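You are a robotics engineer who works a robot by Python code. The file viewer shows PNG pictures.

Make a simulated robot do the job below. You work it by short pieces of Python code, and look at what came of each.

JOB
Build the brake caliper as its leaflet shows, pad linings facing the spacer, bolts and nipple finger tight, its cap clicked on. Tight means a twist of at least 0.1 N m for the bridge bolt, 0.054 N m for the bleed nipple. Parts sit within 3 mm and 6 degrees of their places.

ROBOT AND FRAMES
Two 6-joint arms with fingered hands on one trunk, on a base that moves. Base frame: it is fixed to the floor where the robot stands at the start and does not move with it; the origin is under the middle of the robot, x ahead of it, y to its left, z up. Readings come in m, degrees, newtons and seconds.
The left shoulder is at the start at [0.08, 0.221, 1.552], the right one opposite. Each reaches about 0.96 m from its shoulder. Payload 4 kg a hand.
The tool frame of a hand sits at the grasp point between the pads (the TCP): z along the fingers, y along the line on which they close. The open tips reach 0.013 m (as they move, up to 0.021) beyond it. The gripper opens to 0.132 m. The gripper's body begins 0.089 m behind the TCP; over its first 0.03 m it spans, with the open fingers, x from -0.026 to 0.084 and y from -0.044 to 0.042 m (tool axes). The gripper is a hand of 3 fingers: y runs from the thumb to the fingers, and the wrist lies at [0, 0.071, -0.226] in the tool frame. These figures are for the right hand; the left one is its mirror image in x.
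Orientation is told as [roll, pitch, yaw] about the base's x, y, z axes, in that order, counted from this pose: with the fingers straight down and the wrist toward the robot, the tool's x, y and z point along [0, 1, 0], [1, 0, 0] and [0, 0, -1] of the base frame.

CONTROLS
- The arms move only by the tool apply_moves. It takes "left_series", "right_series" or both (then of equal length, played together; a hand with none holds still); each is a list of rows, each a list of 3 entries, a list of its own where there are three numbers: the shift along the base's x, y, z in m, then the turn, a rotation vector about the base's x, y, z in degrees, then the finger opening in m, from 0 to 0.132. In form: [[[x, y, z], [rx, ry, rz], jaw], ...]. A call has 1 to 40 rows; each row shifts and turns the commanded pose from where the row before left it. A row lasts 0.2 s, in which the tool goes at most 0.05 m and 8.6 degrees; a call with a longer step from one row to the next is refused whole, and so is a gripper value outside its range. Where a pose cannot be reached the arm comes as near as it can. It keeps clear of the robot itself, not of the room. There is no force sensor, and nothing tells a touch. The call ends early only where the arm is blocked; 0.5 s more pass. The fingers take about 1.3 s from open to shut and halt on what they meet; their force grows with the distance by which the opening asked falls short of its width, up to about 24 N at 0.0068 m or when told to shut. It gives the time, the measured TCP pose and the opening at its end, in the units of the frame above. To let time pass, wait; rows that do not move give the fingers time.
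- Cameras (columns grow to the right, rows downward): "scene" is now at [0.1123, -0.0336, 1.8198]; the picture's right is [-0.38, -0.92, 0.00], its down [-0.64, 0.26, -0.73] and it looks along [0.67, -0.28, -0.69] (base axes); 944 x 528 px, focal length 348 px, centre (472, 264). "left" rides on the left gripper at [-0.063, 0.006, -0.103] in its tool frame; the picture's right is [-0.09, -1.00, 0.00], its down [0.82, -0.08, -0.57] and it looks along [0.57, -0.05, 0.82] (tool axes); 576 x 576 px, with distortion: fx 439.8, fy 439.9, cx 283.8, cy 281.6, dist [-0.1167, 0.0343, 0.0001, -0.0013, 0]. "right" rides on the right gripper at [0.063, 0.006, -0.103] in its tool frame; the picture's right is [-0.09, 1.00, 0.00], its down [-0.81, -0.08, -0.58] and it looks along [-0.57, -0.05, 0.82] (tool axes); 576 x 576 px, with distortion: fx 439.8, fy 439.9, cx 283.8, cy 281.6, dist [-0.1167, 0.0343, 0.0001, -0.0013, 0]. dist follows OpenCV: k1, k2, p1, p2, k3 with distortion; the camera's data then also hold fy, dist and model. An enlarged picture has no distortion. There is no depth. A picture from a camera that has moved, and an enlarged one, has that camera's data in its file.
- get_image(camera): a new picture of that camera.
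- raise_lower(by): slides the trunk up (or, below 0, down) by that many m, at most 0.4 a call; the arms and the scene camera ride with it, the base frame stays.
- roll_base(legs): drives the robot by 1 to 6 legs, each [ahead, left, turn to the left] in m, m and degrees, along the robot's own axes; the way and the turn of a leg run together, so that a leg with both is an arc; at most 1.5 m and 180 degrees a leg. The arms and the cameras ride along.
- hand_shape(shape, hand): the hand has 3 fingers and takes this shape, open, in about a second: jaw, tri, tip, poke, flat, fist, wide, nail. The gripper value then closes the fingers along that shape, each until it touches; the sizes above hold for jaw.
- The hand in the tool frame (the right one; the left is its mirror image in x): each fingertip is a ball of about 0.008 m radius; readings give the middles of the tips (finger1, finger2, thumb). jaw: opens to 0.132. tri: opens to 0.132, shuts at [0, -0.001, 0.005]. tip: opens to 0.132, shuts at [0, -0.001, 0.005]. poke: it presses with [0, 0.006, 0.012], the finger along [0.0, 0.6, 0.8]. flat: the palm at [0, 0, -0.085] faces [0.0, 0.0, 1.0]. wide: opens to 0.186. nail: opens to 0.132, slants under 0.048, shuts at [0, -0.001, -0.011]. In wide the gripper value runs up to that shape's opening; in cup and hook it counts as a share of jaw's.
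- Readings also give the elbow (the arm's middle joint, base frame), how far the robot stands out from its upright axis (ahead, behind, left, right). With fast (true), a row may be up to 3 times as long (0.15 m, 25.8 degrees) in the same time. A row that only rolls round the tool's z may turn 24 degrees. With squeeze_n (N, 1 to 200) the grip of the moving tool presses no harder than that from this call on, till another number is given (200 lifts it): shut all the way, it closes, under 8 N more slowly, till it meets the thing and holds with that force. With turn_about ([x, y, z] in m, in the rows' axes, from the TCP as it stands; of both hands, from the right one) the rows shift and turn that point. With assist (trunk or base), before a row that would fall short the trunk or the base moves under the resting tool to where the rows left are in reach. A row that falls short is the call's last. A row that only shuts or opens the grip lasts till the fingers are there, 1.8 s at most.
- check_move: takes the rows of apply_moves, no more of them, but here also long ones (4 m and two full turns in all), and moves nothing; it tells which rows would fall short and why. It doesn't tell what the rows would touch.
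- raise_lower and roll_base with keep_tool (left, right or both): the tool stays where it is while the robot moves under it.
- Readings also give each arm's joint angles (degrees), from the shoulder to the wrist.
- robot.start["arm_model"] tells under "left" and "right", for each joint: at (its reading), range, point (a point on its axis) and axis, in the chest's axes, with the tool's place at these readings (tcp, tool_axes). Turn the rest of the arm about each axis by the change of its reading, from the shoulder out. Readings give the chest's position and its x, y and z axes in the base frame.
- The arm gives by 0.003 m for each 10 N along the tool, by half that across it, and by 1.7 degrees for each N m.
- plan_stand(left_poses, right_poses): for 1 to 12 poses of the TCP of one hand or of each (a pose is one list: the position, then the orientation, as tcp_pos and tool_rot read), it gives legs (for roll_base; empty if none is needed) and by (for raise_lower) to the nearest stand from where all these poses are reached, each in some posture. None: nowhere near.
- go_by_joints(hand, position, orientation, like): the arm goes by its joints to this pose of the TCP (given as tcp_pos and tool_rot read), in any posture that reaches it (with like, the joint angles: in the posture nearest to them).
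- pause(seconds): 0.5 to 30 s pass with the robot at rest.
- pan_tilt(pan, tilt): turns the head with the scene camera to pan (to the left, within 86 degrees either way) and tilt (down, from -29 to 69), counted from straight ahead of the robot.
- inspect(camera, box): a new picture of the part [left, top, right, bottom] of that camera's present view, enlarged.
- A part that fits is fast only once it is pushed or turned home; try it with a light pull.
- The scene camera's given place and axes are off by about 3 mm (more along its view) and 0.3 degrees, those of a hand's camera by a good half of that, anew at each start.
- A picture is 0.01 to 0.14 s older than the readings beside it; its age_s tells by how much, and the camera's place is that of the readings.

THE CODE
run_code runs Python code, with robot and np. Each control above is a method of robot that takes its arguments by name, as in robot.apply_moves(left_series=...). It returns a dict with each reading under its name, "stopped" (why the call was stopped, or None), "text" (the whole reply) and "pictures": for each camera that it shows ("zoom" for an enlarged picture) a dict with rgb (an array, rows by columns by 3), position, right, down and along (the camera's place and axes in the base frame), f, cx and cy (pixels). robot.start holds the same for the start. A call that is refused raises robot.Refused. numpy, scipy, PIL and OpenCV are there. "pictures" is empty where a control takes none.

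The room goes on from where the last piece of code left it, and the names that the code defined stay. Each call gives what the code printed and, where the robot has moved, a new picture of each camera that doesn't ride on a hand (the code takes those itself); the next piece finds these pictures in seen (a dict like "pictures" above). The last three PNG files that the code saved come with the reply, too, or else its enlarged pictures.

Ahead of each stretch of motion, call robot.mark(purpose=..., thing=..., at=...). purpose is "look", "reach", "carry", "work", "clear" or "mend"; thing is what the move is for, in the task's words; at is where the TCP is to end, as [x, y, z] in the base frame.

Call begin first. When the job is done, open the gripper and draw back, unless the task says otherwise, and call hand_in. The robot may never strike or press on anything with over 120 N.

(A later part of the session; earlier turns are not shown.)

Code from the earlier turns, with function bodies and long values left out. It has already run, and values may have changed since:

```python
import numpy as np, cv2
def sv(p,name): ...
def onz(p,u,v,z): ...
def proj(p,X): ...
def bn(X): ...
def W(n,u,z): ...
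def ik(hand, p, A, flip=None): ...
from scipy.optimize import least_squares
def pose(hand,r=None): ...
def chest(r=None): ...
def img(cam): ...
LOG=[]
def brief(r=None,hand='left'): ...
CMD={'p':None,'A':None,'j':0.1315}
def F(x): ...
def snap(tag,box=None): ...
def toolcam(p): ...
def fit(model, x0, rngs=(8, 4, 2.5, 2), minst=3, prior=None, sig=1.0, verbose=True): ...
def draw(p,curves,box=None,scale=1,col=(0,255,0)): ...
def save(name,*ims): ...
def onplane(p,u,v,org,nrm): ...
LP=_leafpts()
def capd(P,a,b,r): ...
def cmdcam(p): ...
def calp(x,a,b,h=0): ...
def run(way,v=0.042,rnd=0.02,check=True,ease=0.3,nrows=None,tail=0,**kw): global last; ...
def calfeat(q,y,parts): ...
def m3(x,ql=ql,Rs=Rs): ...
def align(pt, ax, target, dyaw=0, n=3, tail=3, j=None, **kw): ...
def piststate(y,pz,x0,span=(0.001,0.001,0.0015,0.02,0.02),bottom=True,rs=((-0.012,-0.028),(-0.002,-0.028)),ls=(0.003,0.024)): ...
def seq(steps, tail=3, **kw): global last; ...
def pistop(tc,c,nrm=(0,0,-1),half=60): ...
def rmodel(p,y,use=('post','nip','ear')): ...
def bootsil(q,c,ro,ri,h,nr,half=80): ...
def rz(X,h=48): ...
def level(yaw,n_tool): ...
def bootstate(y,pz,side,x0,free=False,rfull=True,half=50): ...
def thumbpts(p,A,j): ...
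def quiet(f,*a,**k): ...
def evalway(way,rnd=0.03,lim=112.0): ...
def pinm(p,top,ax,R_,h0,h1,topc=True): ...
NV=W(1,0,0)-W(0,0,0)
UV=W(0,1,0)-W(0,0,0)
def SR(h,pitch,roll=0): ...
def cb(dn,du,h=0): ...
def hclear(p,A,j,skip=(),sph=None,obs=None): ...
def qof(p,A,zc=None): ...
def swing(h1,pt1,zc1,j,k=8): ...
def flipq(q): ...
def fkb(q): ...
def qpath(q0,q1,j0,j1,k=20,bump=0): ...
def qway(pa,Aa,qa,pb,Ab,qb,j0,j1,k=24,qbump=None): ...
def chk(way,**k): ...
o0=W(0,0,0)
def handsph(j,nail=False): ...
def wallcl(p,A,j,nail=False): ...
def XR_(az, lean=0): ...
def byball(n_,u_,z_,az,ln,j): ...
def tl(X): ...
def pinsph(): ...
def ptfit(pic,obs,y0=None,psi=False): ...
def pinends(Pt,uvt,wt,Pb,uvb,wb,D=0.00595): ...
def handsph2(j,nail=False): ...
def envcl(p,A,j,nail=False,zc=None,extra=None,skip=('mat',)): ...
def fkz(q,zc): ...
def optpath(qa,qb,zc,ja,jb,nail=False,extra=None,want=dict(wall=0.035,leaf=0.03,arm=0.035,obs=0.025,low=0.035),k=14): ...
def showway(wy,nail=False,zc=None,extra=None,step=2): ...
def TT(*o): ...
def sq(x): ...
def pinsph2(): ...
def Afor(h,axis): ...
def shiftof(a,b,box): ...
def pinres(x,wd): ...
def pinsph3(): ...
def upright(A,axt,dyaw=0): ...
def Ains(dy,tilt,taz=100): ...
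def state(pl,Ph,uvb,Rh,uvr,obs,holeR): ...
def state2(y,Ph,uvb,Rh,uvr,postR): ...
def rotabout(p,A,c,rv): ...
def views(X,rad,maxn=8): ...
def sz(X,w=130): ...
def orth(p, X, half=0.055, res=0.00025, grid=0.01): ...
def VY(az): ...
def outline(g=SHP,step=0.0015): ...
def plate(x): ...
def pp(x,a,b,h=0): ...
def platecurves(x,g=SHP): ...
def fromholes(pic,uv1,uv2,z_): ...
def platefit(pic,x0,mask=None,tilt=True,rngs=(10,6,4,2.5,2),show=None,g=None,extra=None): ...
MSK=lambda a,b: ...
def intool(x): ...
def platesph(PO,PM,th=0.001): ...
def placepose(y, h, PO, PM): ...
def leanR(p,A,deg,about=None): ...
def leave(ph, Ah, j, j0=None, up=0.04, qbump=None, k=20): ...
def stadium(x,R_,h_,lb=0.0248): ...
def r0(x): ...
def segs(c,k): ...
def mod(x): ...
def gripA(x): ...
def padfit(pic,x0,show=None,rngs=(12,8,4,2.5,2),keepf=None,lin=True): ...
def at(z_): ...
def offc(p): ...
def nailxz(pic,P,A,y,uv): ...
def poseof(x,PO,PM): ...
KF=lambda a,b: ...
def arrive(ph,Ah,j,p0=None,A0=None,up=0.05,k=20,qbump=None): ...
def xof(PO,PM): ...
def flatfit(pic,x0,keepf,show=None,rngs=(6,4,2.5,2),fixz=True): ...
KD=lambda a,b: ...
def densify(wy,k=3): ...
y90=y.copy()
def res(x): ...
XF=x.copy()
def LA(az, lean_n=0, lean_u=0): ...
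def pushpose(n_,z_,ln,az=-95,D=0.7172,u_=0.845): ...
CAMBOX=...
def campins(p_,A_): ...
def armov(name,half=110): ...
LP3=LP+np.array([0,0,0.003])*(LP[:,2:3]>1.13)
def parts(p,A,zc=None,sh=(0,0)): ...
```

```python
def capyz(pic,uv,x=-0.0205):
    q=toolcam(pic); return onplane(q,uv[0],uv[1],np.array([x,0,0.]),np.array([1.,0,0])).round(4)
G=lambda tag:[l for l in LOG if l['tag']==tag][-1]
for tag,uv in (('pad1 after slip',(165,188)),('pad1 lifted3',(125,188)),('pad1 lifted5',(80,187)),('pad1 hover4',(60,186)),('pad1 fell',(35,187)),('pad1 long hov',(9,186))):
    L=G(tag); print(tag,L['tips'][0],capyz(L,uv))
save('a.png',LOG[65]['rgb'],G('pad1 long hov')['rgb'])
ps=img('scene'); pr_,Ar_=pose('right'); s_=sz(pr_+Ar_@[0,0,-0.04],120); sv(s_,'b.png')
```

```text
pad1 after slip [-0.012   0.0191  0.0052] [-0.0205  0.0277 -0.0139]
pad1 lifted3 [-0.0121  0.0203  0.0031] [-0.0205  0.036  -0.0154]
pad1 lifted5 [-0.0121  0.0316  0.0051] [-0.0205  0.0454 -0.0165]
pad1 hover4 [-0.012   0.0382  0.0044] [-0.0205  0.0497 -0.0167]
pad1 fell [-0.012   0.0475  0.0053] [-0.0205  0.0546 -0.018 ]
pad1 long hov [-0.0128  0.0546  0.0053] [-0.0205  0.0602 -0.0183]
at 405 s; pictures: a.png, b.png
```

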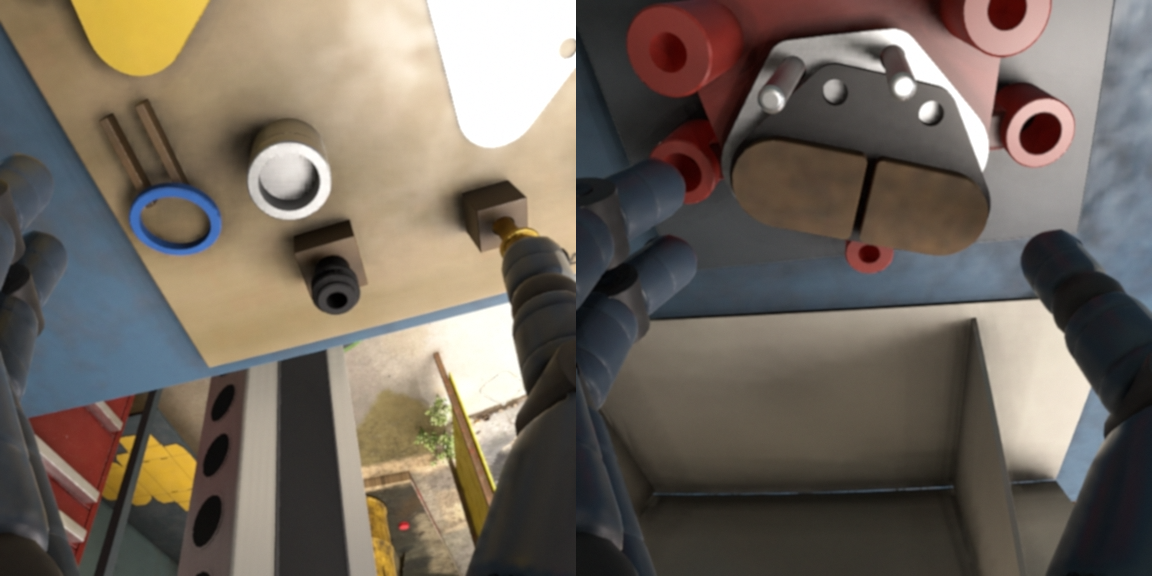

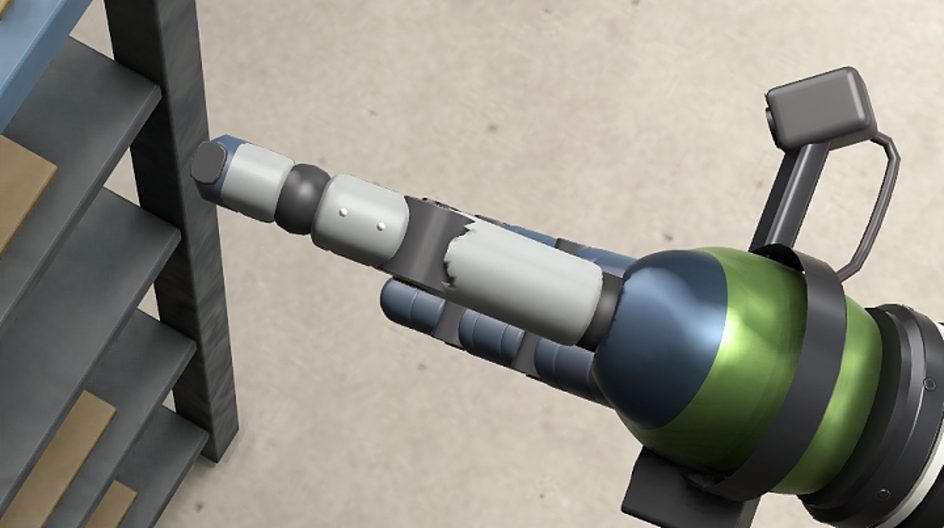

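```python
handsph_old=handsph
def handsph(j,nail=False):
    if nail: return handsph_old(j,True)
    S=[]
    def link(a,b,r0,r1,n=6):
        for t in np.linspace(0,1,n): S.append([*(np.array(a)*(1-t)+np.array(b)*t),r0*(1-t)+r1*t])
    yb=j/2+0.008; dD=np.interp(yb,[0.008,0.0316,0.038,0.05,0.066,0.074],[0.017,0.0138,0.0115,0.007,0.001,-0.002]); zD=0.003-np.sqrt(0.0235**2-dD**2)
    for x in(-0.012,0.012):
        b=(x,yb,0.003);D=(x,yb+dD,zD);P_=(x,0.042+0.36*(yb-0.008),-0.047)
        link(b,D,0.008,0.009);link(D,P_,0.009,0.0105);link(P_,(x,0.029,-0.092),0.0105,0.012)
    b=(0,-yb-0.001,0.002);D=(0,-yb-0.001-dD*0.85,zD);P_=(0,-0.05-0.33*(yb-0.008),-0.044)
    link(b,D,0.008,0.009);link(D,P_,0.009,0.012);link(P_,(0,-0.032,-0.092),0.012,0.014)
    for y in np.linspace(-0.041,0.039,11):
        for z in np.linspace(-0.092,-0.135,5): S.append([0.024,y,z,0.003]);S.append([-0.024,y,z,0.003])
    link((0,0.01,-0.135),(0,0.071,-0.226),0.034,0.036);S.append([0,0.071,-0.226,0.040])
    S.append([-0.068,0.006,-0.112,0.022])
    return np.array(S)
def calcl(p_,A_,j,y=None,extra=None,top=0.0085):
    y=y90 if y is None else y
    S=handsph(j) if extra is None else extra; Pw=p_+S[:,:3]@A_.T; n_=(Pw-o0)@NV;u_=(Pw-o0)@UV;z_=Pw[:,2];r_=S[:,3]
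    dn,du,h=n_-y[0],u_-y[1],z_-y[2]
    def ext(d2,t): return np.min(np.hypot(np.maximum(d2,0),np.maximum(h-t,0))-r_)
    st=lambda L:np.hypot(dn,np.maximum(np.abs(du)-L,0))
    o={}
    o['house']=min(ext(st(0.0225)-0.026,0),ext(np.hypot(np.maximum(np.abs(dn-0.024)-0.024,0),np.maximum(np.abs(du)-0.046,0)),0))
    o['stack']=min(ext(st(0.0225)-0.0205,0.006),ext(st(0.0248)-0.0169,top),ext(np.hypot(np.maximum(np.abs(dn-0.018)-0.018,0),np.maximum(np.abs(du)-0.028,0)),top))
    o['pins']=ext(np.hypot(dn-0.0289,np.abs(du)-0.0139)-0.003,0.044); o['posts']=ext(np.hypot(dn-0.0388,np.abs(du)-0.0378)-0.0095,0.033)
    o['boss']=ext(np.hypot(dn+0.0438,du)-0.0085,-0.0059); o['ears']=ext(np.hypot(dn+0.002,np.abs(du)-0.0616)-0.012,-0.0041)
    o['base']=ext(np.hypot(np.maximum(-0.0584-dn,0),np.maximum(np.abs(du)-0.095,0)),-0.0295)
    o['rib']=np.min(np.hypot(np.maximum((n_-0.237+(z_-0.887)*0.285)*0.96,0),np.abs(u_-0.767))-r_-0.002)
    o['board']=np.min(((n_-0.058-(u_-0.775)*0.05)-(np.minimum(z_,1.148)-0.887)*0.545)*0.878-r_)
    o['wall']=np.min(0.505-n_-r_)
    return o
def minof(ds): return {k:round(float(min(d[k] for d in ds)),4) for k in ds[0]}
def fingpose(n_,z_,j,ln,az=0,u_=0.8495):
    A_=LA(az,ln); return W(n_,u_,z_)-A_@[0,j/2+0.008,0.003],A_
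for n_,z_,j,ln in ((0.3125,0.9125,0.12,10),(0.3125,0.9125,0.12,8),(0.3125,0.9125,0.11,8),(0.306,0.9125,0.12,10),(0.295,0.925,0.12,11),(0.28,0.926,0.06,6),(0.278,0.926,0.01,2)):
    for zc in (1.585,1.57):
        p_,A_=fingpose(n_,z_,j,ln); o=parts(p_,A_,zc); print(n_,z_,j,ln,zc,o and {k:round(float(v),3) for k,v in o.items()})
    print('    ',minof([calcl(p_,A_,j)]))
```

```text
0.3125 0.9125 0.12 10 1.585 {'fore': 0.029, 'wr': 0.098, 'hand': 0.056, 'q6': 107.07, 'D': 0.717}
0.3125 0.9125 0.12 10 1.57 {'fore': 0.012, 'wr': 0.098, 'hand': 0.056, 'q6': 112.677, 'D': 0.708}
     {'house': 0.0009, 'stack': 0.0059, 'pins': 0.0511, 'posts': 0.0544, 'boss': 0.0022, 'ears': 0.0185, 'base': 0.001, 'rib': 0.0514, 'board': 0.0504, 'wall': 0.1098}
0.3125 0.9125 0.12 8 1.585 {'fore': 0.017, 'wr': 0.09, 'hand': 0.052, 'q6': 108.346, 'D': 0.711}
0.3125 0.9125 0.12 8 1.57 {'fore': 0.004, 'wr': 0.09, 'hand': 0.052, 'q6': 112.768, 'D': 0.702}
     {'house': 0.0017, 'stack': 0.0068, 'pins': 0.0528, 'posts': 0.0562, 'boss': 0.0022, 'ears': 0.0192, 'base': 0.001, 'rib': 0.0469, 'board': 0.0505, 'wall': 0.1177}
0.3125 0.9125 0.11 8 1.585 {'fore': 0.024, 'wr': 0.095, 'hand': 0.057, 'q6': 106.718, 'D': 0.715}
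0.3125 0.9125 0.11 8 1.57 {'fore': 0.009, 'wr': 0.095, 'hand': 0.057, 'q6': 111.752, 'D': 0.706}
     {'house': -0.0002, 'stack': 0.0047, 'pins': 0.0496, 'posts': 0.053, 'boss': 0.0022, 'ears': 0.0176, 'base': 0.001, 'rib': 0.0514, 'board': 0.0567, 'wall': 0.1127}
0.306 0.9125 0.12 10 1.585 {'fore': 0.019, 'wr': 0.092, 'hand': 0.05, 'q6': 109.22, 'D': 0.713}
0.306 0.9125 0.12 10 1.57 {'fore': 0.005, 'wr': 0.092, 'hand': 0.05, 'q6': 113.849, 'D': 0.704}
     {'house': 0.0072, 'stack': 0.0123, 'pins': 0.0575, 'posts': 0.0609, 'boss': 0.0012, 'ears': 0.0241, 'base': 0.001, 'rib': 0.0452, 'board': 0.0447, 'wall': 0.1163}
0.295 0.925 0.12 11 1.585 {'fore': 0.012, 'wr': 0.084, 'hand': 0.036, 'q6': 114.896, 'D': 0.701}
0.295 0.925 0.12 11 1.57 {'fore': 0.002, 'wr': 0.084, 'hand': 0.036, 'q6': 118.365, 'D': 0.692}
     {'house': 0.0205, 'stack': 0.0244, 'pins': 0.0676, 'posts': 0.0715, 'boss': 0.0058, 'ears': 0.0365, 'base': 0.0135, 'rib': 0.0405, 'board': 0.0291, 'wall': 0.1234}
0.28 0.926 0.06 6 1.585 {'fore': 0.009, 'wr': 0.08, 'hand': 0.041, 'q6': 111.721, 'D': 0.697}
0.28 0.926 0.06 6 1.57 {'fore': -0.001, 'wr': 0.08, 'hand': 0.041, 'q6': 115.108, 'D': 0.688}
     {'house': 0.026, 'stack': 0.0296, 'pins': 0.0679, 'posts': 0.0717, 'boss': 0.013, 'ears': 0.0417, 'base': 0.0185, 'rib': 0.0427, 'board': 0.043, 'wall': 0.1282}
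0.278 0.926 0.01 2 1.585 {'fore': 0.015, 'wr': 0.087, 'hand': 0.053, 'q6': 108.029, 'D': 0.7}
0.278 0.926 0.01 2 1.57 {'fore': 0.004, 'wr': 0.087, 'hand': 0.053, 'q6': 111.624, 'D': 0.691}
     {'house': 0.0232, 'stack': 0.0252, 'pins': 0.0574, 'posts': 0.0613, 'boss': 0.0116, 'ears': 0.0388, 'base': 0.0196, 'rib': 0.056, 'board': 0.0571, 'wall': 0.121}
at 405 s; pictures: none, as the robot has not moved
```

```python
def fingpose(n_,z_,j,ln,az=0,u_=0.8495,lu=0):
    A_=LA(az,ln,lu); return W(n_,u_,z_)-A_@[0,j/2+0.008,0.003],A_,j
def report(wy,k=3,zc=None,cal=True):
    ds=densify(wy,k); os_=[parts(p_,A_,zc) for p_,A_,j in ds]
    print('q6',[o and int(o['q6']) for o in os_]); print('D',[o and int(o['D']*1000) for o in os_]); print('fore',[o and int(min(o['fore'],o['wr'],o['hand'])*1000) for o in os_])
    if cal: print(minof([calcl(p_,A_,j) for p_,A_,j in ds]))
CMD['j']=0.132
wy=[(W(0.331,0.835,0.966),LA(56),0.06),(W(0.308,0.846,0.958),LA(22,0,0),0.035),fingpose(0.309,0.943,0.05,2,az=0,lu=2),fingpose(0.3105,0.927,0.10,6.5,lu=1),fingpose(0.312,0.9125,0.12,10)]
report(wy)
```

```text
q6 [109, 109, 107, 108, 109, 110, 110, 110, 110, 110, 110, 110, 109, 108, 106]
D [702, 709, 716, 717, 716, 712, 709, 705, 701, 702, 704, 705, 709, 713, 717]
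fore [51, 59, 69, 70, 66, 58, 49, 40, 30, 27, 24, 21, 22, 25, 28]
{'house': 0.0014, 'stack': 0.0045, 'pins': 0.0203, 'posts': 0.0101, 'boss': 0.0019, 'ears': 0.0189, 'base': 0.001, 'rib': 0.0509, 'board': 0.05, 'wall': 0.0878}
at 405 s; pictures: none, as the robot has not moved
```

```python
robot.mark(purpose='mend',thing='first brake pad',at=F(wy[-1][0]))
last=robot.hand_shape(shape='jaw',hand='left'); brief(); CMD['j']=0.132
run(wy[:3],rnd=0.006,tail=2,squeeze_n=12)
p=snap('tab hov'); x=padfit(p,XF,show='a.png',rngs=(12,8,5,3,2),keepf=lambda a,b:b<-0.01); print(x.round(4))
armov('b.png')
```

```text
t 405.4 stopped None | tcp [0.3287 0.8294 0.9769] rot [0.1, 0.0, 37.4] open 0.1301 tips [[-0.0112, 0.0713, 0.0063], [0.0128, 0.071, 0.0058], [0.0001, -0.0722, 0.0052]] q [98.1, 37.2, 0.0, 41.3, 25.8, -109.3, 41.7] chest z 1.5856 {}
t 409.0 stopped None | tcp [0.2781 0.8505 0.9496] rot [-2.2, 2.1, -40.7] open 0.0499 tips [[-0.012, 0.0331, 0.0053], [0.0122, 0.0328, 0.0049], [0.0001, -0.0346, 0.0036]] q [94.2, 36.1, 0.0, 37.7, -22.0, -109.8, -35.7] chest z 1.5856 {}
   err mm (n,u,z) [2.  0.9 2.5] rows 17
  fit med px 0.60, inliers 78/155
[  0.265    0.8462   0.897   -0.1044  10.8485 -15.4714]
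nearest at 0.16 from wrist, axis distance 0.0736
at 409 s; pictures: scene, a.png, b.png
```

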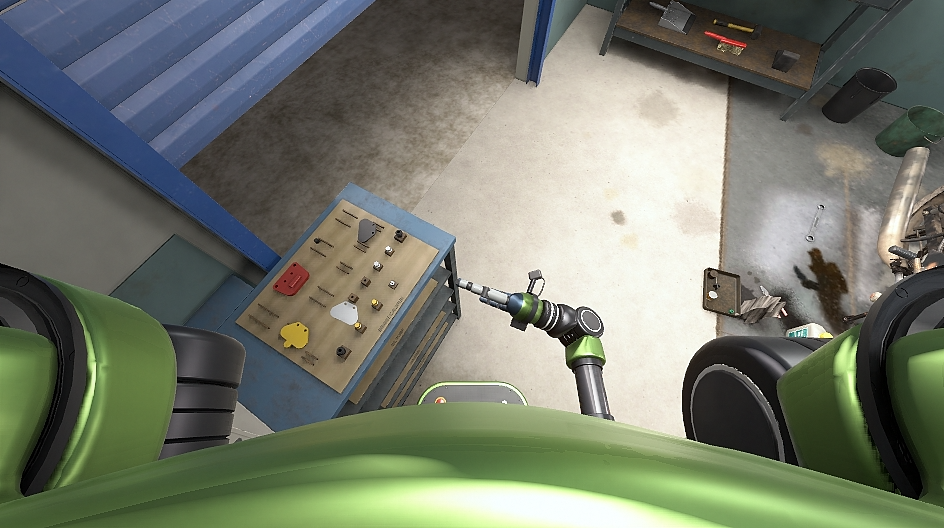

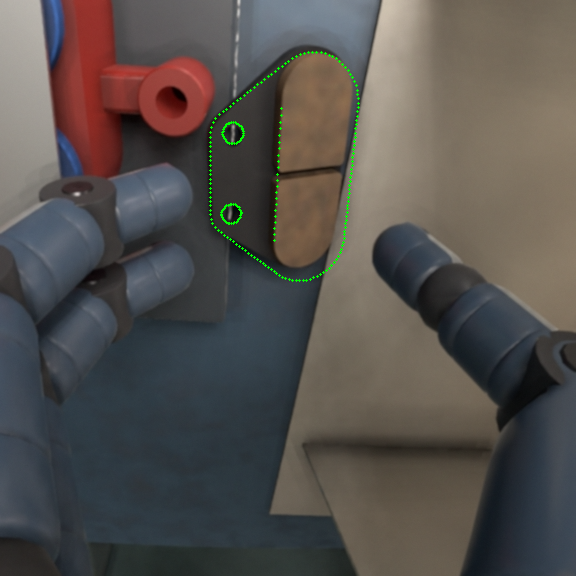

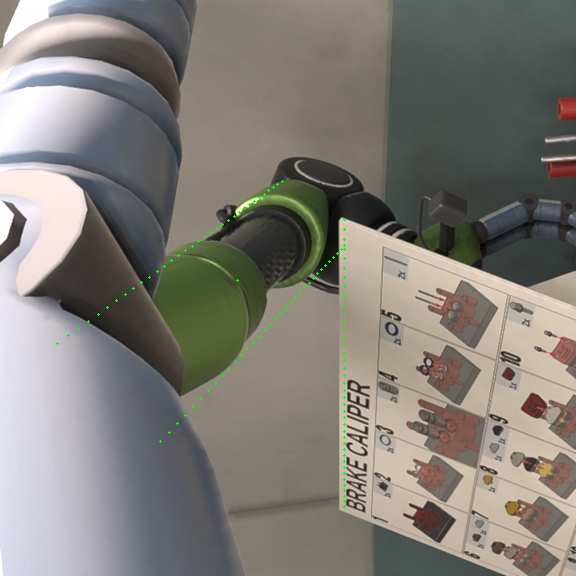

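```python
pz=snap('tab hovz',[130,30,400,300]); pcz=cmdcam(pz)
def leanfit(pic,x0,keepf,show=None,rngs=(10,6,4,2.5,2),lin=True):
    pc=cmdcam(pic); P=outline(); keep=np.array([keepf(a,b) for a,b in P])
    def mod(x):
        xx=np.r_[x[:3],x[3]*1000,0,x[4]*1000]; cs=platecurves(xx); st=stadium(xx,0.0139,0.005)
        return [(pc,c,0,None) for c in segs(cs[0],keep)+cs[1:]+([st] if lin else [])]
    r_=fit(mod,np.r_[x0[:3],x0[3]/1000,x0[5]/1000],rngs=rngs); x=r_[0] if isinstance(r_,tuple) else r_
    X=np.r_[x[:3],x[3]*1000,0,x[4]*1000]
    if show: save(show,draw(pc,[m[1] for m in mod(x)]+[platecurves(X)[0]]))
    return X
x=leanfit(pz,[0.2675,0.846,0.8945,2,0,-28],lambda a,b:a>0.008,show='a.png'); print(x.round(4))
for k in [(0.0364,0,0),(0.0364,0,-0.0042),(-0.0169,0,-0.0042),(-0.0169,0,0)]: print(k,bn(pp(x,*k)).round(4))
pc=cmdcam(p)
print('boss',bn(onz(pc,173,98,0.9271)).round(4),'base edge',bn(onz(pc,236,30,0.903)).round(4),bn(onz(pc,223,318,0.903)).round(4),'foot plate',bn(onz(pc,379,10,0.887)).round(4),bn(onz(pc,272,513,0.887)).round(4))
```

```text
fit med px 0.24, inliers 174/233
[  0.2667   0.8447   0.8942   1.8907   0.     -26.7098]
(0.0364, 0, 0) [0.2992 0.8458 0.9105]
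(0.0364, 0, -0.0042) [0.3011 0.8459 0.9068]
(-0.0169, 0, -0.0042) [0.2535 0.8443 0.8828]
(-0.0169, 0, 0) [0.2516 0.8442 0.8866]
boss [0.3081 0.817  0.9271] base edge [0.2932 0.8002 0.903 ] [0.2948 0.9095 0.903 ] foot plate [0.2472 0.7902 0.887 ] [0.2593 1.0972 0.887 ]
at 409 s; pictures: a.png
```

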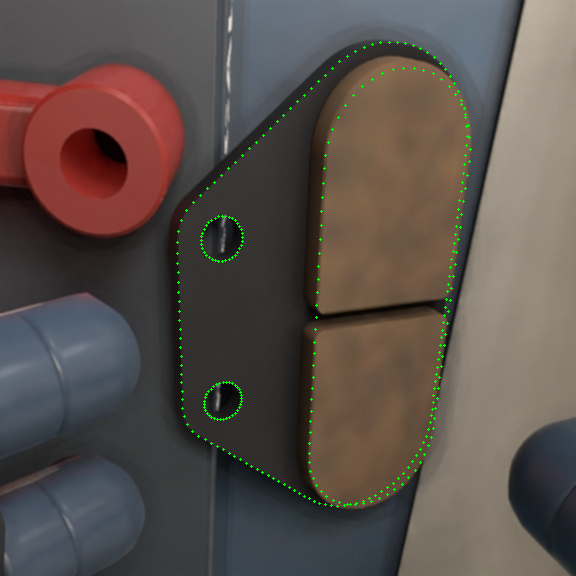

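```python
U0=0.8478
w1=[fingpose(0.3105,0.927,0.10,6.5,lu=1,u_=U0),fingpose(0.3112,0.919,0.118,9,u_=U0),fingpose(0.311,0.9116,0.118,9.5,u_=U0)]
report(w1)
run(w1,rnd=0.002,nrows=9,tail=2)
p=snap('tab low'); sv(p,'a.png'); r=rz(W(0.30,0.84,0.915),26); sv(r,'b.png')
for ln,lu in ((9,0),(7,3),(7,6),(5,6),(8,4)):
    p_,A_,j=fingpose(0.2936,0.9236,0.118,ln,lu=lu,u_=U0); print(ln,lu,{k:round(float(v),3) for k,v in parts(p_,A_).items()})
```

```text
q6 [110, 110, 110, 110, 110, 110, 109, 108, 107]
D [702, 703, 705, 706, 708, 709, 711, 713, 715]
fore [27, 24, 20, 20, 20, 20, 21, 22, 24]
{'house': 0.002, 'stack': 0.0071, 'pins': 0.0438, 'posts': 0.0491, 'boss': 0.0002, 'ears': 0.0203, 'base': 0.0001, 'rib': 0.0492, 'board': 0.0475, 'wall': 0.1118}
t 411.4 stopped None | tcp [0.2463 0.8491 0.9263] rot [-0.1, 9.3, -40.3] open 0.1196 tips [[-0.0122, 0.0668, 0.0062], [0.0117, 0.0682, 0.0058], [0.0, -0.0682, 0.0037]] q [93.5, 40.0, 0.0, 24.1, -25.7, -106.6, -31.0] chest z 1.5856 {}
   err mm (n,u,z) [0.9 1.3 0.7] rows 11
9 0 {'fore': 0.006, 'wr': 0.076, 'hand': 0.033, 'q6': 114.428, 'D': 0.695}
7 3 {'fore': 0.004, 'wr': 0.068, 'hand': 0.03, 'q6': 113.635, 'D': 0.695}
7 6 {'fore': 0.007, 'wr': 0.067, 'hand': 0.03, 'q6': 113.046, 'D': 0.701}
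5 6 {'fore': 0.002, 'wr': 0.059, 'hand': 0.026, 'q6': 112.74, 'D': 0.696}
8 4 {'fore': 0.008, 'wr': 0.071, 'hand': 0.031, 'q6': 113.618, 'D': 0.7}
at 411 s; pictures: scene, a.png, b.png
```

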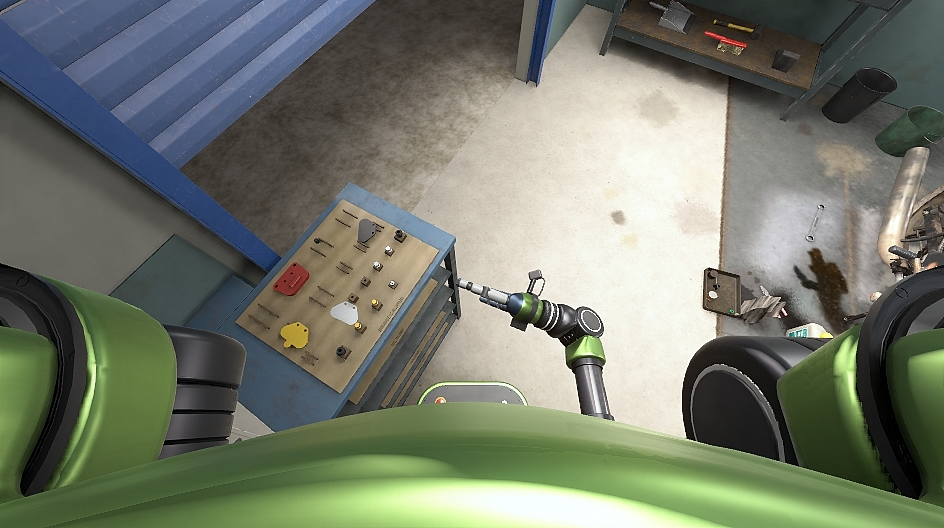

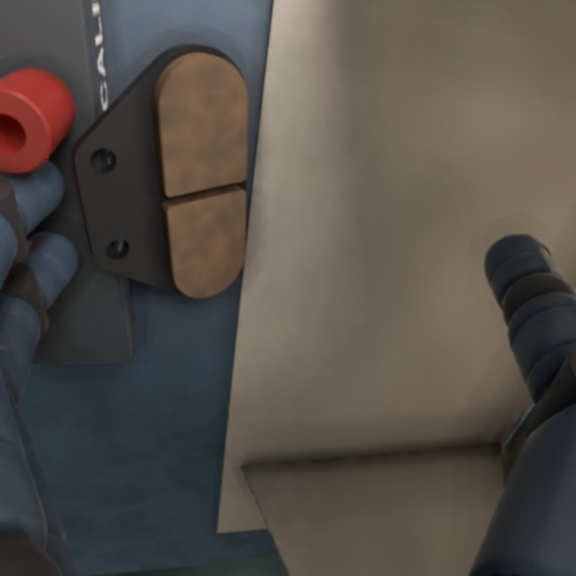

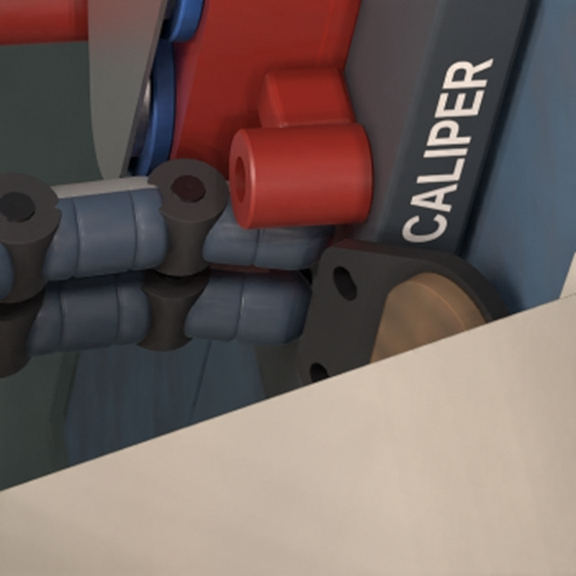

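```python
wa=[fingpose(0.3034,0.9116,0.1025,9.5,u_=U0)]
wb=[fingpose(0.3007,0.9150,0.096,9.5,u_=U0),fingpose(0.2972,0.9196,0.087,9,u_=U0),fingpose(0.2925,0.9238,0.074,8,u_=U0)]
report(wa+wb,k=1)
run(wa,nrows=2,ease=0,tail=1)
pz=snap('tab push',[20,30,300,310]); x1=leanfit(pz,x+[-0.002,0,0,0,0,0],lambda a,b:a>0.008 and abs(b)>0.02,show='a.png'); print(x1.round(4))
r=rz(W(0.30,0.84,0.915),26); sv(r,'b.png')
```

```text
q6 [106, 108, 109, 110]
D [716, 715, 711, 707]
fore [25, 24, 22, 19]
{'house': 0.0067, 'stack': 0.0114, 'pins': 0.055, 'posts': 0.0584, 'boss': -0.0005, 'ears': 0.0242, 'base': 0.0001, 'rib': 0.0488, 'board': 0.052, 'wall': 0.1117}
t 413.5 stopped None | tcp [0.246  0.8493 0.9241] rot [0.0, 9.4, -40.2] open 0.1025 tips [[-0.0122, 0.0592, 0.0049], [0.0121, 0.0611, 0.0053], [0.0002, -0.0599, 0.0033]] q [93.6, 41.2, 0.0, 21.5, -25.6, -105.3, -30.4] chest z 1.5856 {}
   err mm (n,u,z) [ 0.6  1.5 -0.2] rows 3
  fit med px 0.77, inliers 42/206
[  0.2638   0.8457   0.8933   4.9797   0.     -23.353 ]
at 414 s; pictures: scene, a.png, b.png
```

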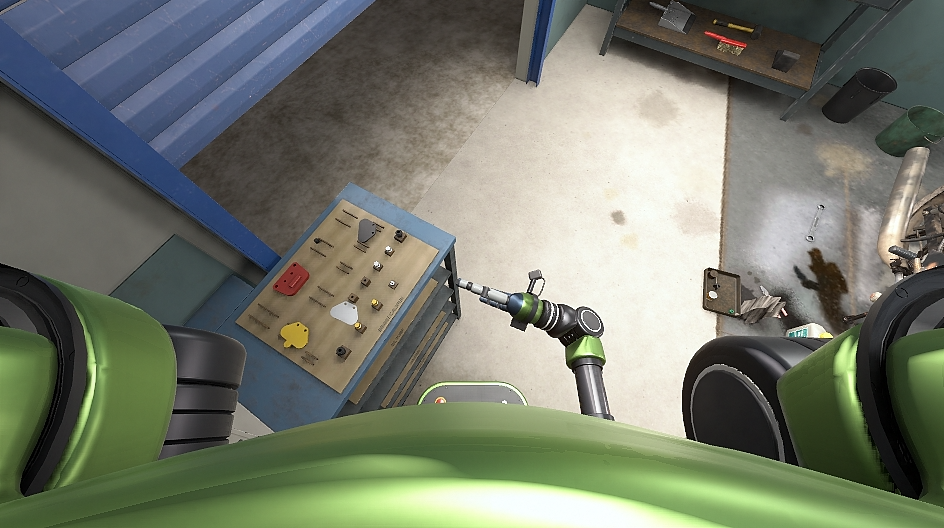

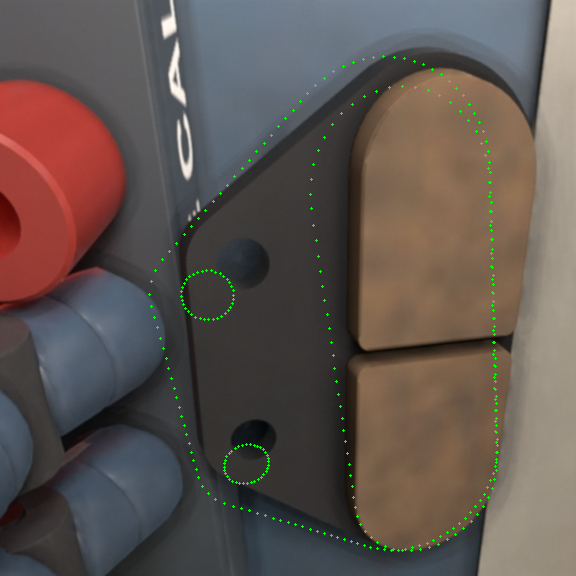

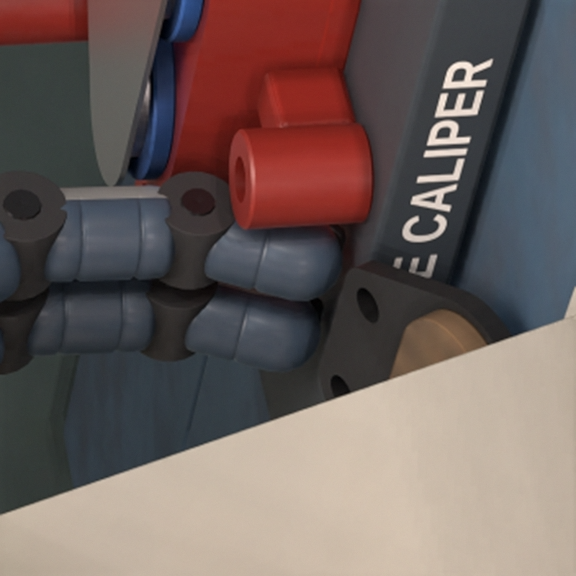

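```python
pcz=cmdcam(pz)
obs=[((0.0289,-0.0139,0),(244,263)),((0.0289,0.0139,0),(253,441)),((0.0139,0,0.005),(364,354)),((-0.0139,0,0.005),(510,340))]
def res(x): return np.concatenate([np.ravel(proj(pcz,pp(np.r_[x[:4],0,x[4]],*k)))-np.array(uv) for k,uv in obs])
s=least_squares(res,np.array([0.26,0.845,0.893,0,-24]),x_scale=[1e-3]*3+[1,1]); print(s.x.round(4),s.fun.round(1))
x1=leanfit(pz,np.r_[s.x[:4],0,s.x[4]],lambda a,b:a>0.008,show='a.png',rngs=(6,4,2.5,2)); print(x1.round(4))
for k in [(0.0364,-0.0139,0),(0.0364,0.0139,0),(0.0364,-0.0139,-0.0042),(0.0364,0.0139,-0.0042),(-0.0169,0,-0.0042),(-0.0169,0,0)]: print(k,bn(pp(x1,*k)).round(4))
p=snap('tab push full'); sv(p,'c.png'); pc=cmdcam(p)
print('foot plate',bn(onz(pcz,546,10,0.887)).round(4),bn(onz(pcz,478,570,0.887)).round(4),'base edge',bn(onz(pcz,137,10,0.903)).round(4),bn(onz(pcz,228,560,0.903)).round(4))
print([bn(CMD['p']+CMD['A']@(np.array(t)-[0,0,0.002])).round(4) for t in last['left_fingertips']])
```

```text
[  0.2606   0.8438   0.8938  -3.5948 -27.2588] [ 2.  -1.1  0.1 -0.6 -3.2  4.1  1.1 -2.6]
  fit med px 0.26, inliers 177/233
[  0.2603   0.8445   0.8937  -2.6736   0.     -22.833 ]
(0.0364, -0.0139, 0) [0.2932 0.8291 0.9078]
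(0.0364, 0.0139, 0) [0.2945 0.8568 0.9078]
(0.0364, -0.0139, -0.0042) [0.2948 0.829  0.9039]
(0.0364, 0.0139, -0.0042) [0.2961 0.8568 0.9039]
(-0.0169, 0, -0.0042) [0.2464 0.8452 0.8832]
(-0.0169, 0, 0) [0.2447 0.8453 0.8871]
foot plate [0.2439 0.7972 0.887 ] [0.2483 0.899  0.887 ] base edge [0.2953 0.8002 0.903 ] [0.2943 0.8824 0.903 ]
[array([0.3034, 0.8356, 0.9117]), array([0.3052, 0.8599, 0.911 ]), array([0.1862, 0.848 , 0.9329])]
at 414 s; pictures: a.png, c.png
```

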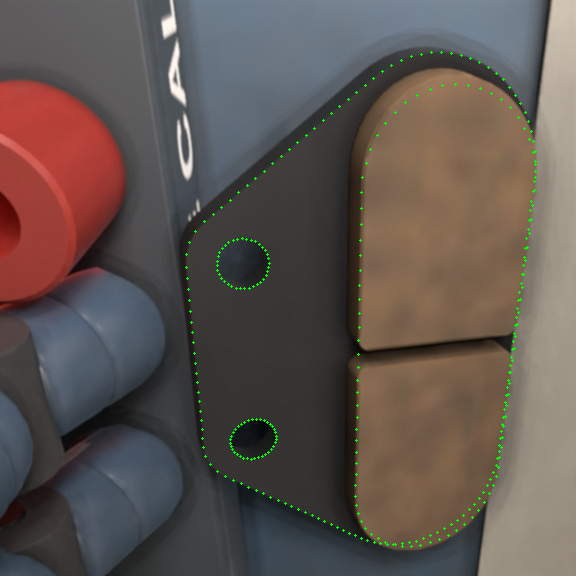

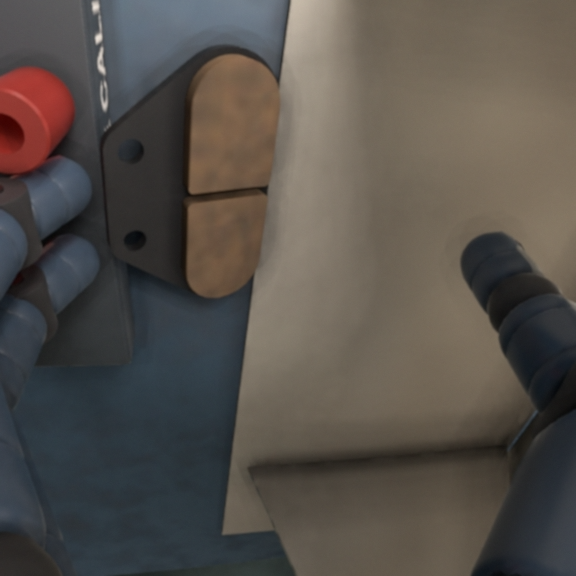

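```python
armov('a.png',half=70)
r=rz(W(0.30,0.825,0.90),40); sv(r,'b.png')
r2=rz(W(0.297,0.83,0.906),12); sv(r2,'c.png')
```

```text
nearest at 0.15 from wrist, axis distance 0.0679
at 414 s; pictures: a.png, b.png, c.png
```

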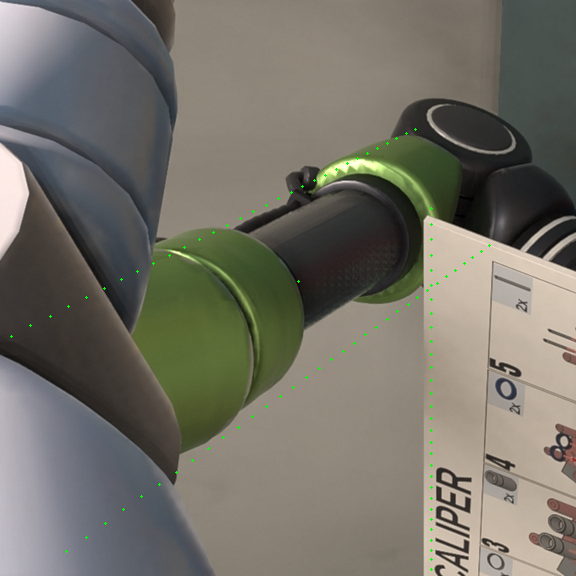

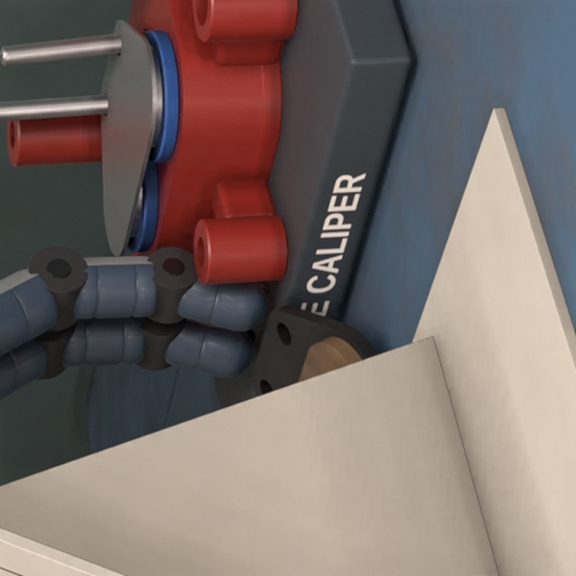

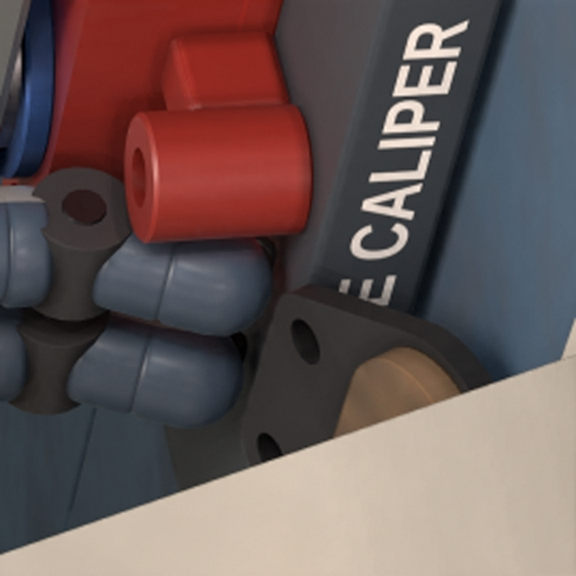

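```python
LP3=LP+np.array([0,0,0.003])*(LP[:,2:3]>1.13)-0.004*NV
def padpose(al,u_=0.8448):
    # pad leaning on the base's edge at angle al
    a=np.radians(al); fn=0.2945-0.0200/np.tan(a); d=np.array([np.cos(a),np.sin(a)]); m=np.array([-np.sin(a),np.cos(a)])
    o=np.array([fn,0.8835])+0.0169*d+0.0042*m; return np.array([o[0],u_,o[1],0,0,-al])
def padcl(p_,A_,j,x,skip=0):
    S=handsph(j); o,M=plate(x); Q=(p_+S[:,:3]@A_.T-o)@M
    st=np.hypot(Q[:,0],np.maximum(np.abs(Q[:,1])-0.0248,0))
    d1=np.hypot(np.maximum(st-0.0139,0),np.maximum(np.abs(Q[:,2]-0.0025)-0.0025,0))
    tab=np.maximum.reduce([Q[:,0]-0.0364,0.621*Q[:,0]+0.784*np.abs(Q[:,1])-0.0363,-Q[:,0]-0.0169,np.abs(Q[:,1])-0.0417])
    d2=np.hypot(np.maximum(tab,0),np.maximum(np.abs(Q[:,2]+0.0021)-0.0021,0)); d=np.minimum(d1,d2)-S[:,3]
    return d
TH=lambda j:np.array([0,-j/2-0.009,0.002])
def thumbpose(n_,z_,az,ln,lu,j=0.132,u_=0.8448):
    A_=LA(az,ln,lu); return W(n_,u_,z_)-A_@TH(j),A_,j
res_=[]
for az in (35,45,55,65,75):
  for ln in (0,5,10,15):
    for lu in (-35,-28,-21,-14):
      for j in (0.132,0.11):
        a_=thumbpose(0.232,0.897,az,ln,lu,j); b_=thumbpose(0.274,0.8935,az,max(ln-8,0),lu,j)
        for zc in (1.585,1.56):
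            oa,ob=parts(*a_[:2],zc),parts(*b_[:2],zc)
            if not oa or not ob or max(oa['q6'],ob['q6'])>112 or max(oa['D'],ob['D'])>0.7215: continue
            ca=minof([calcl(*a_),calcl(*b_)]); pd=padcl(*b_,padpose(73))[38:].min()
            res_.append((round(min(oa['fore'],ob['fore'],oa['hand'],min(ca.values())*2,0.02+pd*4),4),az,ln,lu,j,zc,round(oa['fore'],3),round(ob['fore'],3),min(ca,key=ca.get),min(ca.values()),round(pd,4),int(oa['q6']),round(oa['D'],3),round(ob['D'],3)))
res_.sort(reverse=True)
for q in res_[:12]: print([float(v) if not isinstance(v,str) else v for v in q])
```

```text
[0.0214, 65.0, 10.0, -21.0, 0.132, 1.585, 0.03, 0.039, 'base', 0.0107, 0.001, 92.0, 0.719, 0.719]
[0.0204, 75.0, 15.0, -21.0, 0.11, 1.585, 0.021, 0.03, 'base', 0.0102, 0.0006, 94.0, 0.717, 0.717]
[0.0165, 65.0, 10.0, -21.0, 0.11, 1.585, 0.017, 0.025, 'base', 0.0115, 0.0015, 96.0, 0.713, 0.713]
[0.0144, 55.0, 10.0, -21.0, 0.132, 1.56, 0.025, 0.032, 'pins', 0.0072, 0.0009, 99.0, 0.717, 0.716]
[0.0137, 75.0, 10.0, -14.0, 0.11, 1.585, 0.014, 0.027, 'base', 0.0114, 0.0015, 93.0, 0.718, 0.721]
[0.0134, 75.0, 15.0, -28.0, 0.132, 1.585, 0.013, 0.021, 'base', 0.0096, 0.0003, 96.0, 0.705, 0.705]
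[0.0121, 65.0, 10.0, -28.0, 0.132, 1.585, 0.012, 0.019, 'base', 0.0106, 0.0009, 97.0, 0.703, 0.702]
[0.0114, 55.0, 10.0, -28.0, 0.132, 1.585, 0.034, 0.04, 'pins', 0.0057, 0.0008, 93.0, 0.718, 0.716]
[0.0112, 65.0, 10.0, -14.0, 0.11, 1.56, 0.011, 0.022, 'base', 0.0115, 0.0016, 101.0, 0.716, 0.717]
[0.0101, 55.0, 5.0, -21.0, 0.11, 1.585, 0.01, 0.035, 'pins', 0.0105, 0.0019, 98.0, 0.707, 0.717]
[0.0094, 55.0, 10.0, -21.0, 0.11, 1.56, 0.009, 0.018, 'pins', 0.0063, 0.0016, 103.0, 0.711, 0.71]
[0.0092, 45.0, 5.0, -21.0, 0.132, 1.56, 0.011, 0.039, 'pins', 0.0046, 0.0011, 102.0, 0.708, 0.718]
at 414 s; pictures: none, as the robot has not moved
```

```python
print(bn(CMD['p']+CMD['A']@TH(0.1025)).round(4))
w2=[fingpose(0.3065,0.925,0.1025,8,u_=U0+0.002,lu=0),
    thumbpose(0.205,0.945,12,2,0,0.1025,u_=0.842),
    thumbpose(0.217,0.932,35,5,-11,0.115,u_=0.842),
    thumbpose(0.226,0.915,55,9,-19,0.132),
    thumbpose(0.229,0.903,65,10.5,-21,0.132)]
report(w2); print([round(float(padcl(p_,A_,j,x1).min()),4) for p_,A_,j in densify(w2)])
```

```text
[0.1857 0.8478 0.9323]
q6 [108, 109, 111, 111, 112, 113, 112, 110, 107, 104, 101, 97, 97, 96, 96]
D [713, 709, 706, 704, 701, 698, 702, 706, 712, 713, 716, 718, 717, 716, 715]
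fore [24, 23, 22, 23, 24, 25, 27, 30, 35, 36, 37, 41, 36, 31, 27]
{'house': 0.0006, 'stack': 0.0027, 'pins': 0.0249, 'posts': 0.033, 'boss': 0.0004, 'ears': 0.0034, 'base': 0.0046, 'rib': 0.0501, 'board': 0.0452, 'wall': 0.1131}
[0.0048, 0.0087, 0.0129, 0.0195, 0.0259, 0.0339, 0.0361, 0.0443, 0.0403, 0.0351, 0.0288, 0.0215, 0.018, 0.0146, 0.0114]
at 414 s; pictures: none, as the robot has not moved
```

```python
w2=[fingpose(0.3045,0.926,0.1025,8,u_=U0+0.002,lu=0),
    thumbpose(0.198,0.940,14,2,-2,0.1025,u_=0.842),
    thumbpose(0.211,0.928,36,6,-13,0.11,u_=0.842),
    thumbpose(0.224,0.915,55,9,-19,0.132),
    thumbpose(0.229,0.903,65,10.5,-21,0.132)]
report(w2)
for p_,A_,j in densify(w2):
    o=calcl(p_,A_,j); k=sorted(o,key=o.get)[:2]; print([(q,round(float(o[q]),4)) for q in k],round(float(padcl(p_,A_,j,x1).min()),4))
```

```text
q6 [108, 110, 111, 112, 112, 113, 112, 110, 108, 105, 102, 98, 98, 97, 96]
D [712, 708, 704, 701, 697, 694, 697, 702, 708, 711, 714, 717, 716, 716, 715]
fore [23, 21, 20, 19, 18, 16, 18, 21, 25, 28, 32, 37, 34, 30, 27]
{'house': 0.0059, 'stack': 0.0099, 'pins': 0.0249, 'posts': 0.033, 'boss': 0.0005, 'ears': 0.0116, 'base': 0.0049, 'rib': 0.0483, 'board': 0.0404, 'wall': 0.1138}
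[('boss', 0.0005), ('base', 0.0049)] 0.0046
[('boss', 0.0015), ('house', 0.009)] 0.0084
[('boss', 0.0025), ('house', 0.0104)] 0.0127
[('house', 0.0075), ('boss', 0.0094)] 0.0168
[('house', 0.0059), ('stack', 0.0099)] 0.0229
[('house', 0.006), ('stack', 0.0102)] 0.0274
[('ears', 0.0121), ('house', 0.0127)] 0.0272
[('ears', 0.0116), ('base', 0.0199)] 0.0383
[('ears', 0.0186), ('base', 0.0188)] 0.0411
[('base', 0.0219), ('ears', 0.0301)] 0.0361
[('base', 0.0321), ('pins', 0.038)] 0.03
[('pins', 0.0296), ('posts', 0.0428)] 0.0229
[('pins', 0.0274), ('posts', 0.0392)] 0.019
[('pins', 0.0258), ('posts', 0.0359)] 0.0151
[('pins', 0.0249), ('posts', 0.033)] 0.0114
at 414 s; pictures: none, as the robot has not moved
```

```python
robot.mark(purpose='mend',thing='first brake pad',at=F(thumbpose(0.273,0.8935,65,2,-21)[0]))
run(w2,rnd=0.004,tail=2,v=0.036)
p=snap('thumb front'); sv(p,'a.png'); armov('b.png',half=70)
pc=cmdcam(p); save('a.png',draw(pc,platecurves(x1)+[stadium(x1,0.0139,0.005)]))
```

```text
t 417.3 stopped None | tcp [0.264  0.9104 0.9231] rot [18.7, -14.7, 22.0] open 0.1315 tips [[-0.0124, 0.0742, 0.0045], [0.0126, 0.0741, 0.0048], [0.0, -0.0753, 0.0037]] q [97.9, 41.3, 0.0, 23.9, -2.2, -95.2, 33.9] chest z 1.5856 {}
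   err mm (n,u,z) [ 1.2  1.8 -0.3] rows 18
nearest at 0.13 from wrist, axis distance 0.0676
at 417 s; pictures: scene, b.png, a.png
```

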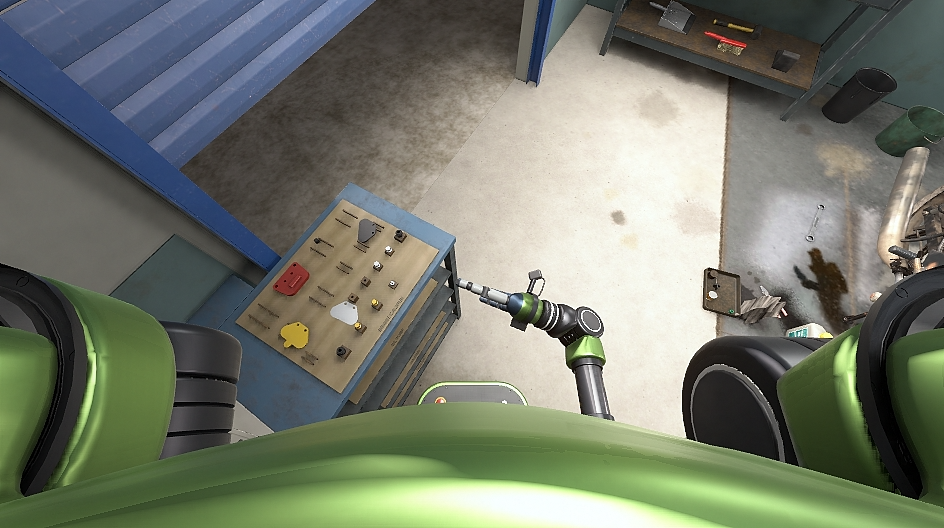

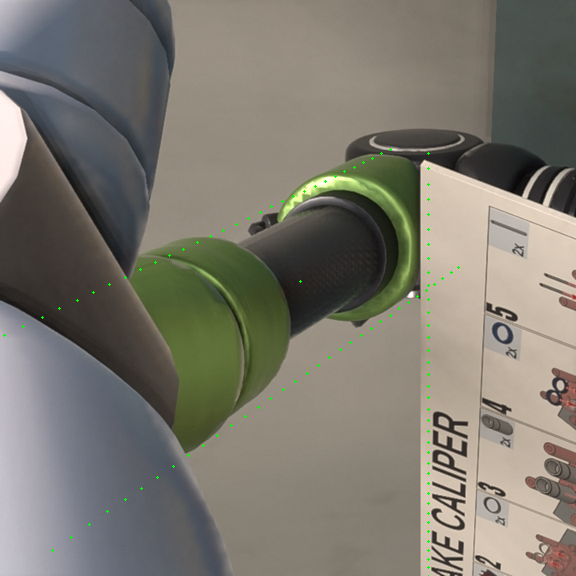

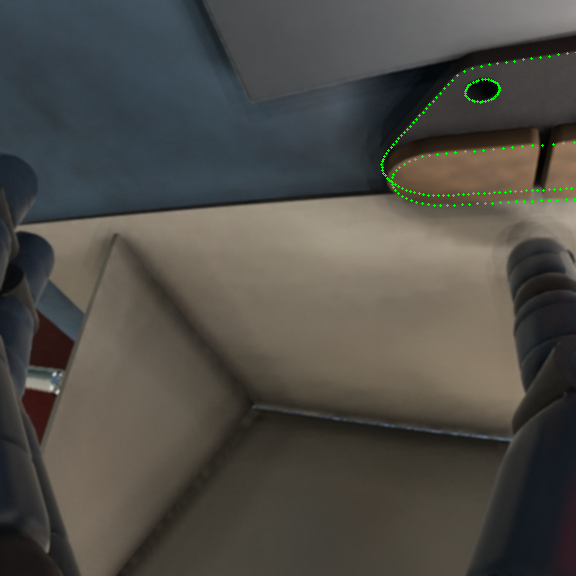

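```python
def tp(n_,z_): return thumbpose(n_,z_,65,10.3-(n_-0.230)*0.186,-21)
w3=[tp(0.236,0.8972),tp(0.246,0.897),tp(0.255,0.894),tp(0.268,0.8937)]
report(w3,k=1)
run(w3,rnd=0.002,nrows=14,tail=1,ease=0.15)
p=snap('thumb pushed'); pc=cmdcam(p); xg=padpose(55); save('a.png',draw(pc,platecurves(xg)))
r=rz(W(0.29,0.84,0.915),26); save('b.png',draw(r,platecurves(xg)))
```

```text
q6 [None, None, None, None]
D [None, None, None, None]
fore [None, None, None, None]
{'house': 0.0333, 'stack': 0.0341, 'pins': 0.0024, 'posts': 0.0096, 'boss': 0.0146, 'ears': 0.0516, 'base': 0.0145, 'rib': 0.0541, 'board': 0.0809, 'wall': 0.0922}
NOT RUN: left hand would fall short: row 4, 6, 8, 10, 12 (row 4: the arm is stretched; short by 0.005 m and 0.0 degrees; the last pose is in reach with the trunk moved by -0.05 m; with assist the robot looks for a place from which the rows are in reach)
left fingertips at the last pose, as now bent (base frame): [[1.285, 0.126, 0.925], [1.274, 0.147, 0.933], [1.146, 0.082, 0.892]]
at 417 s; pictures: scene, a.png, b.png
```

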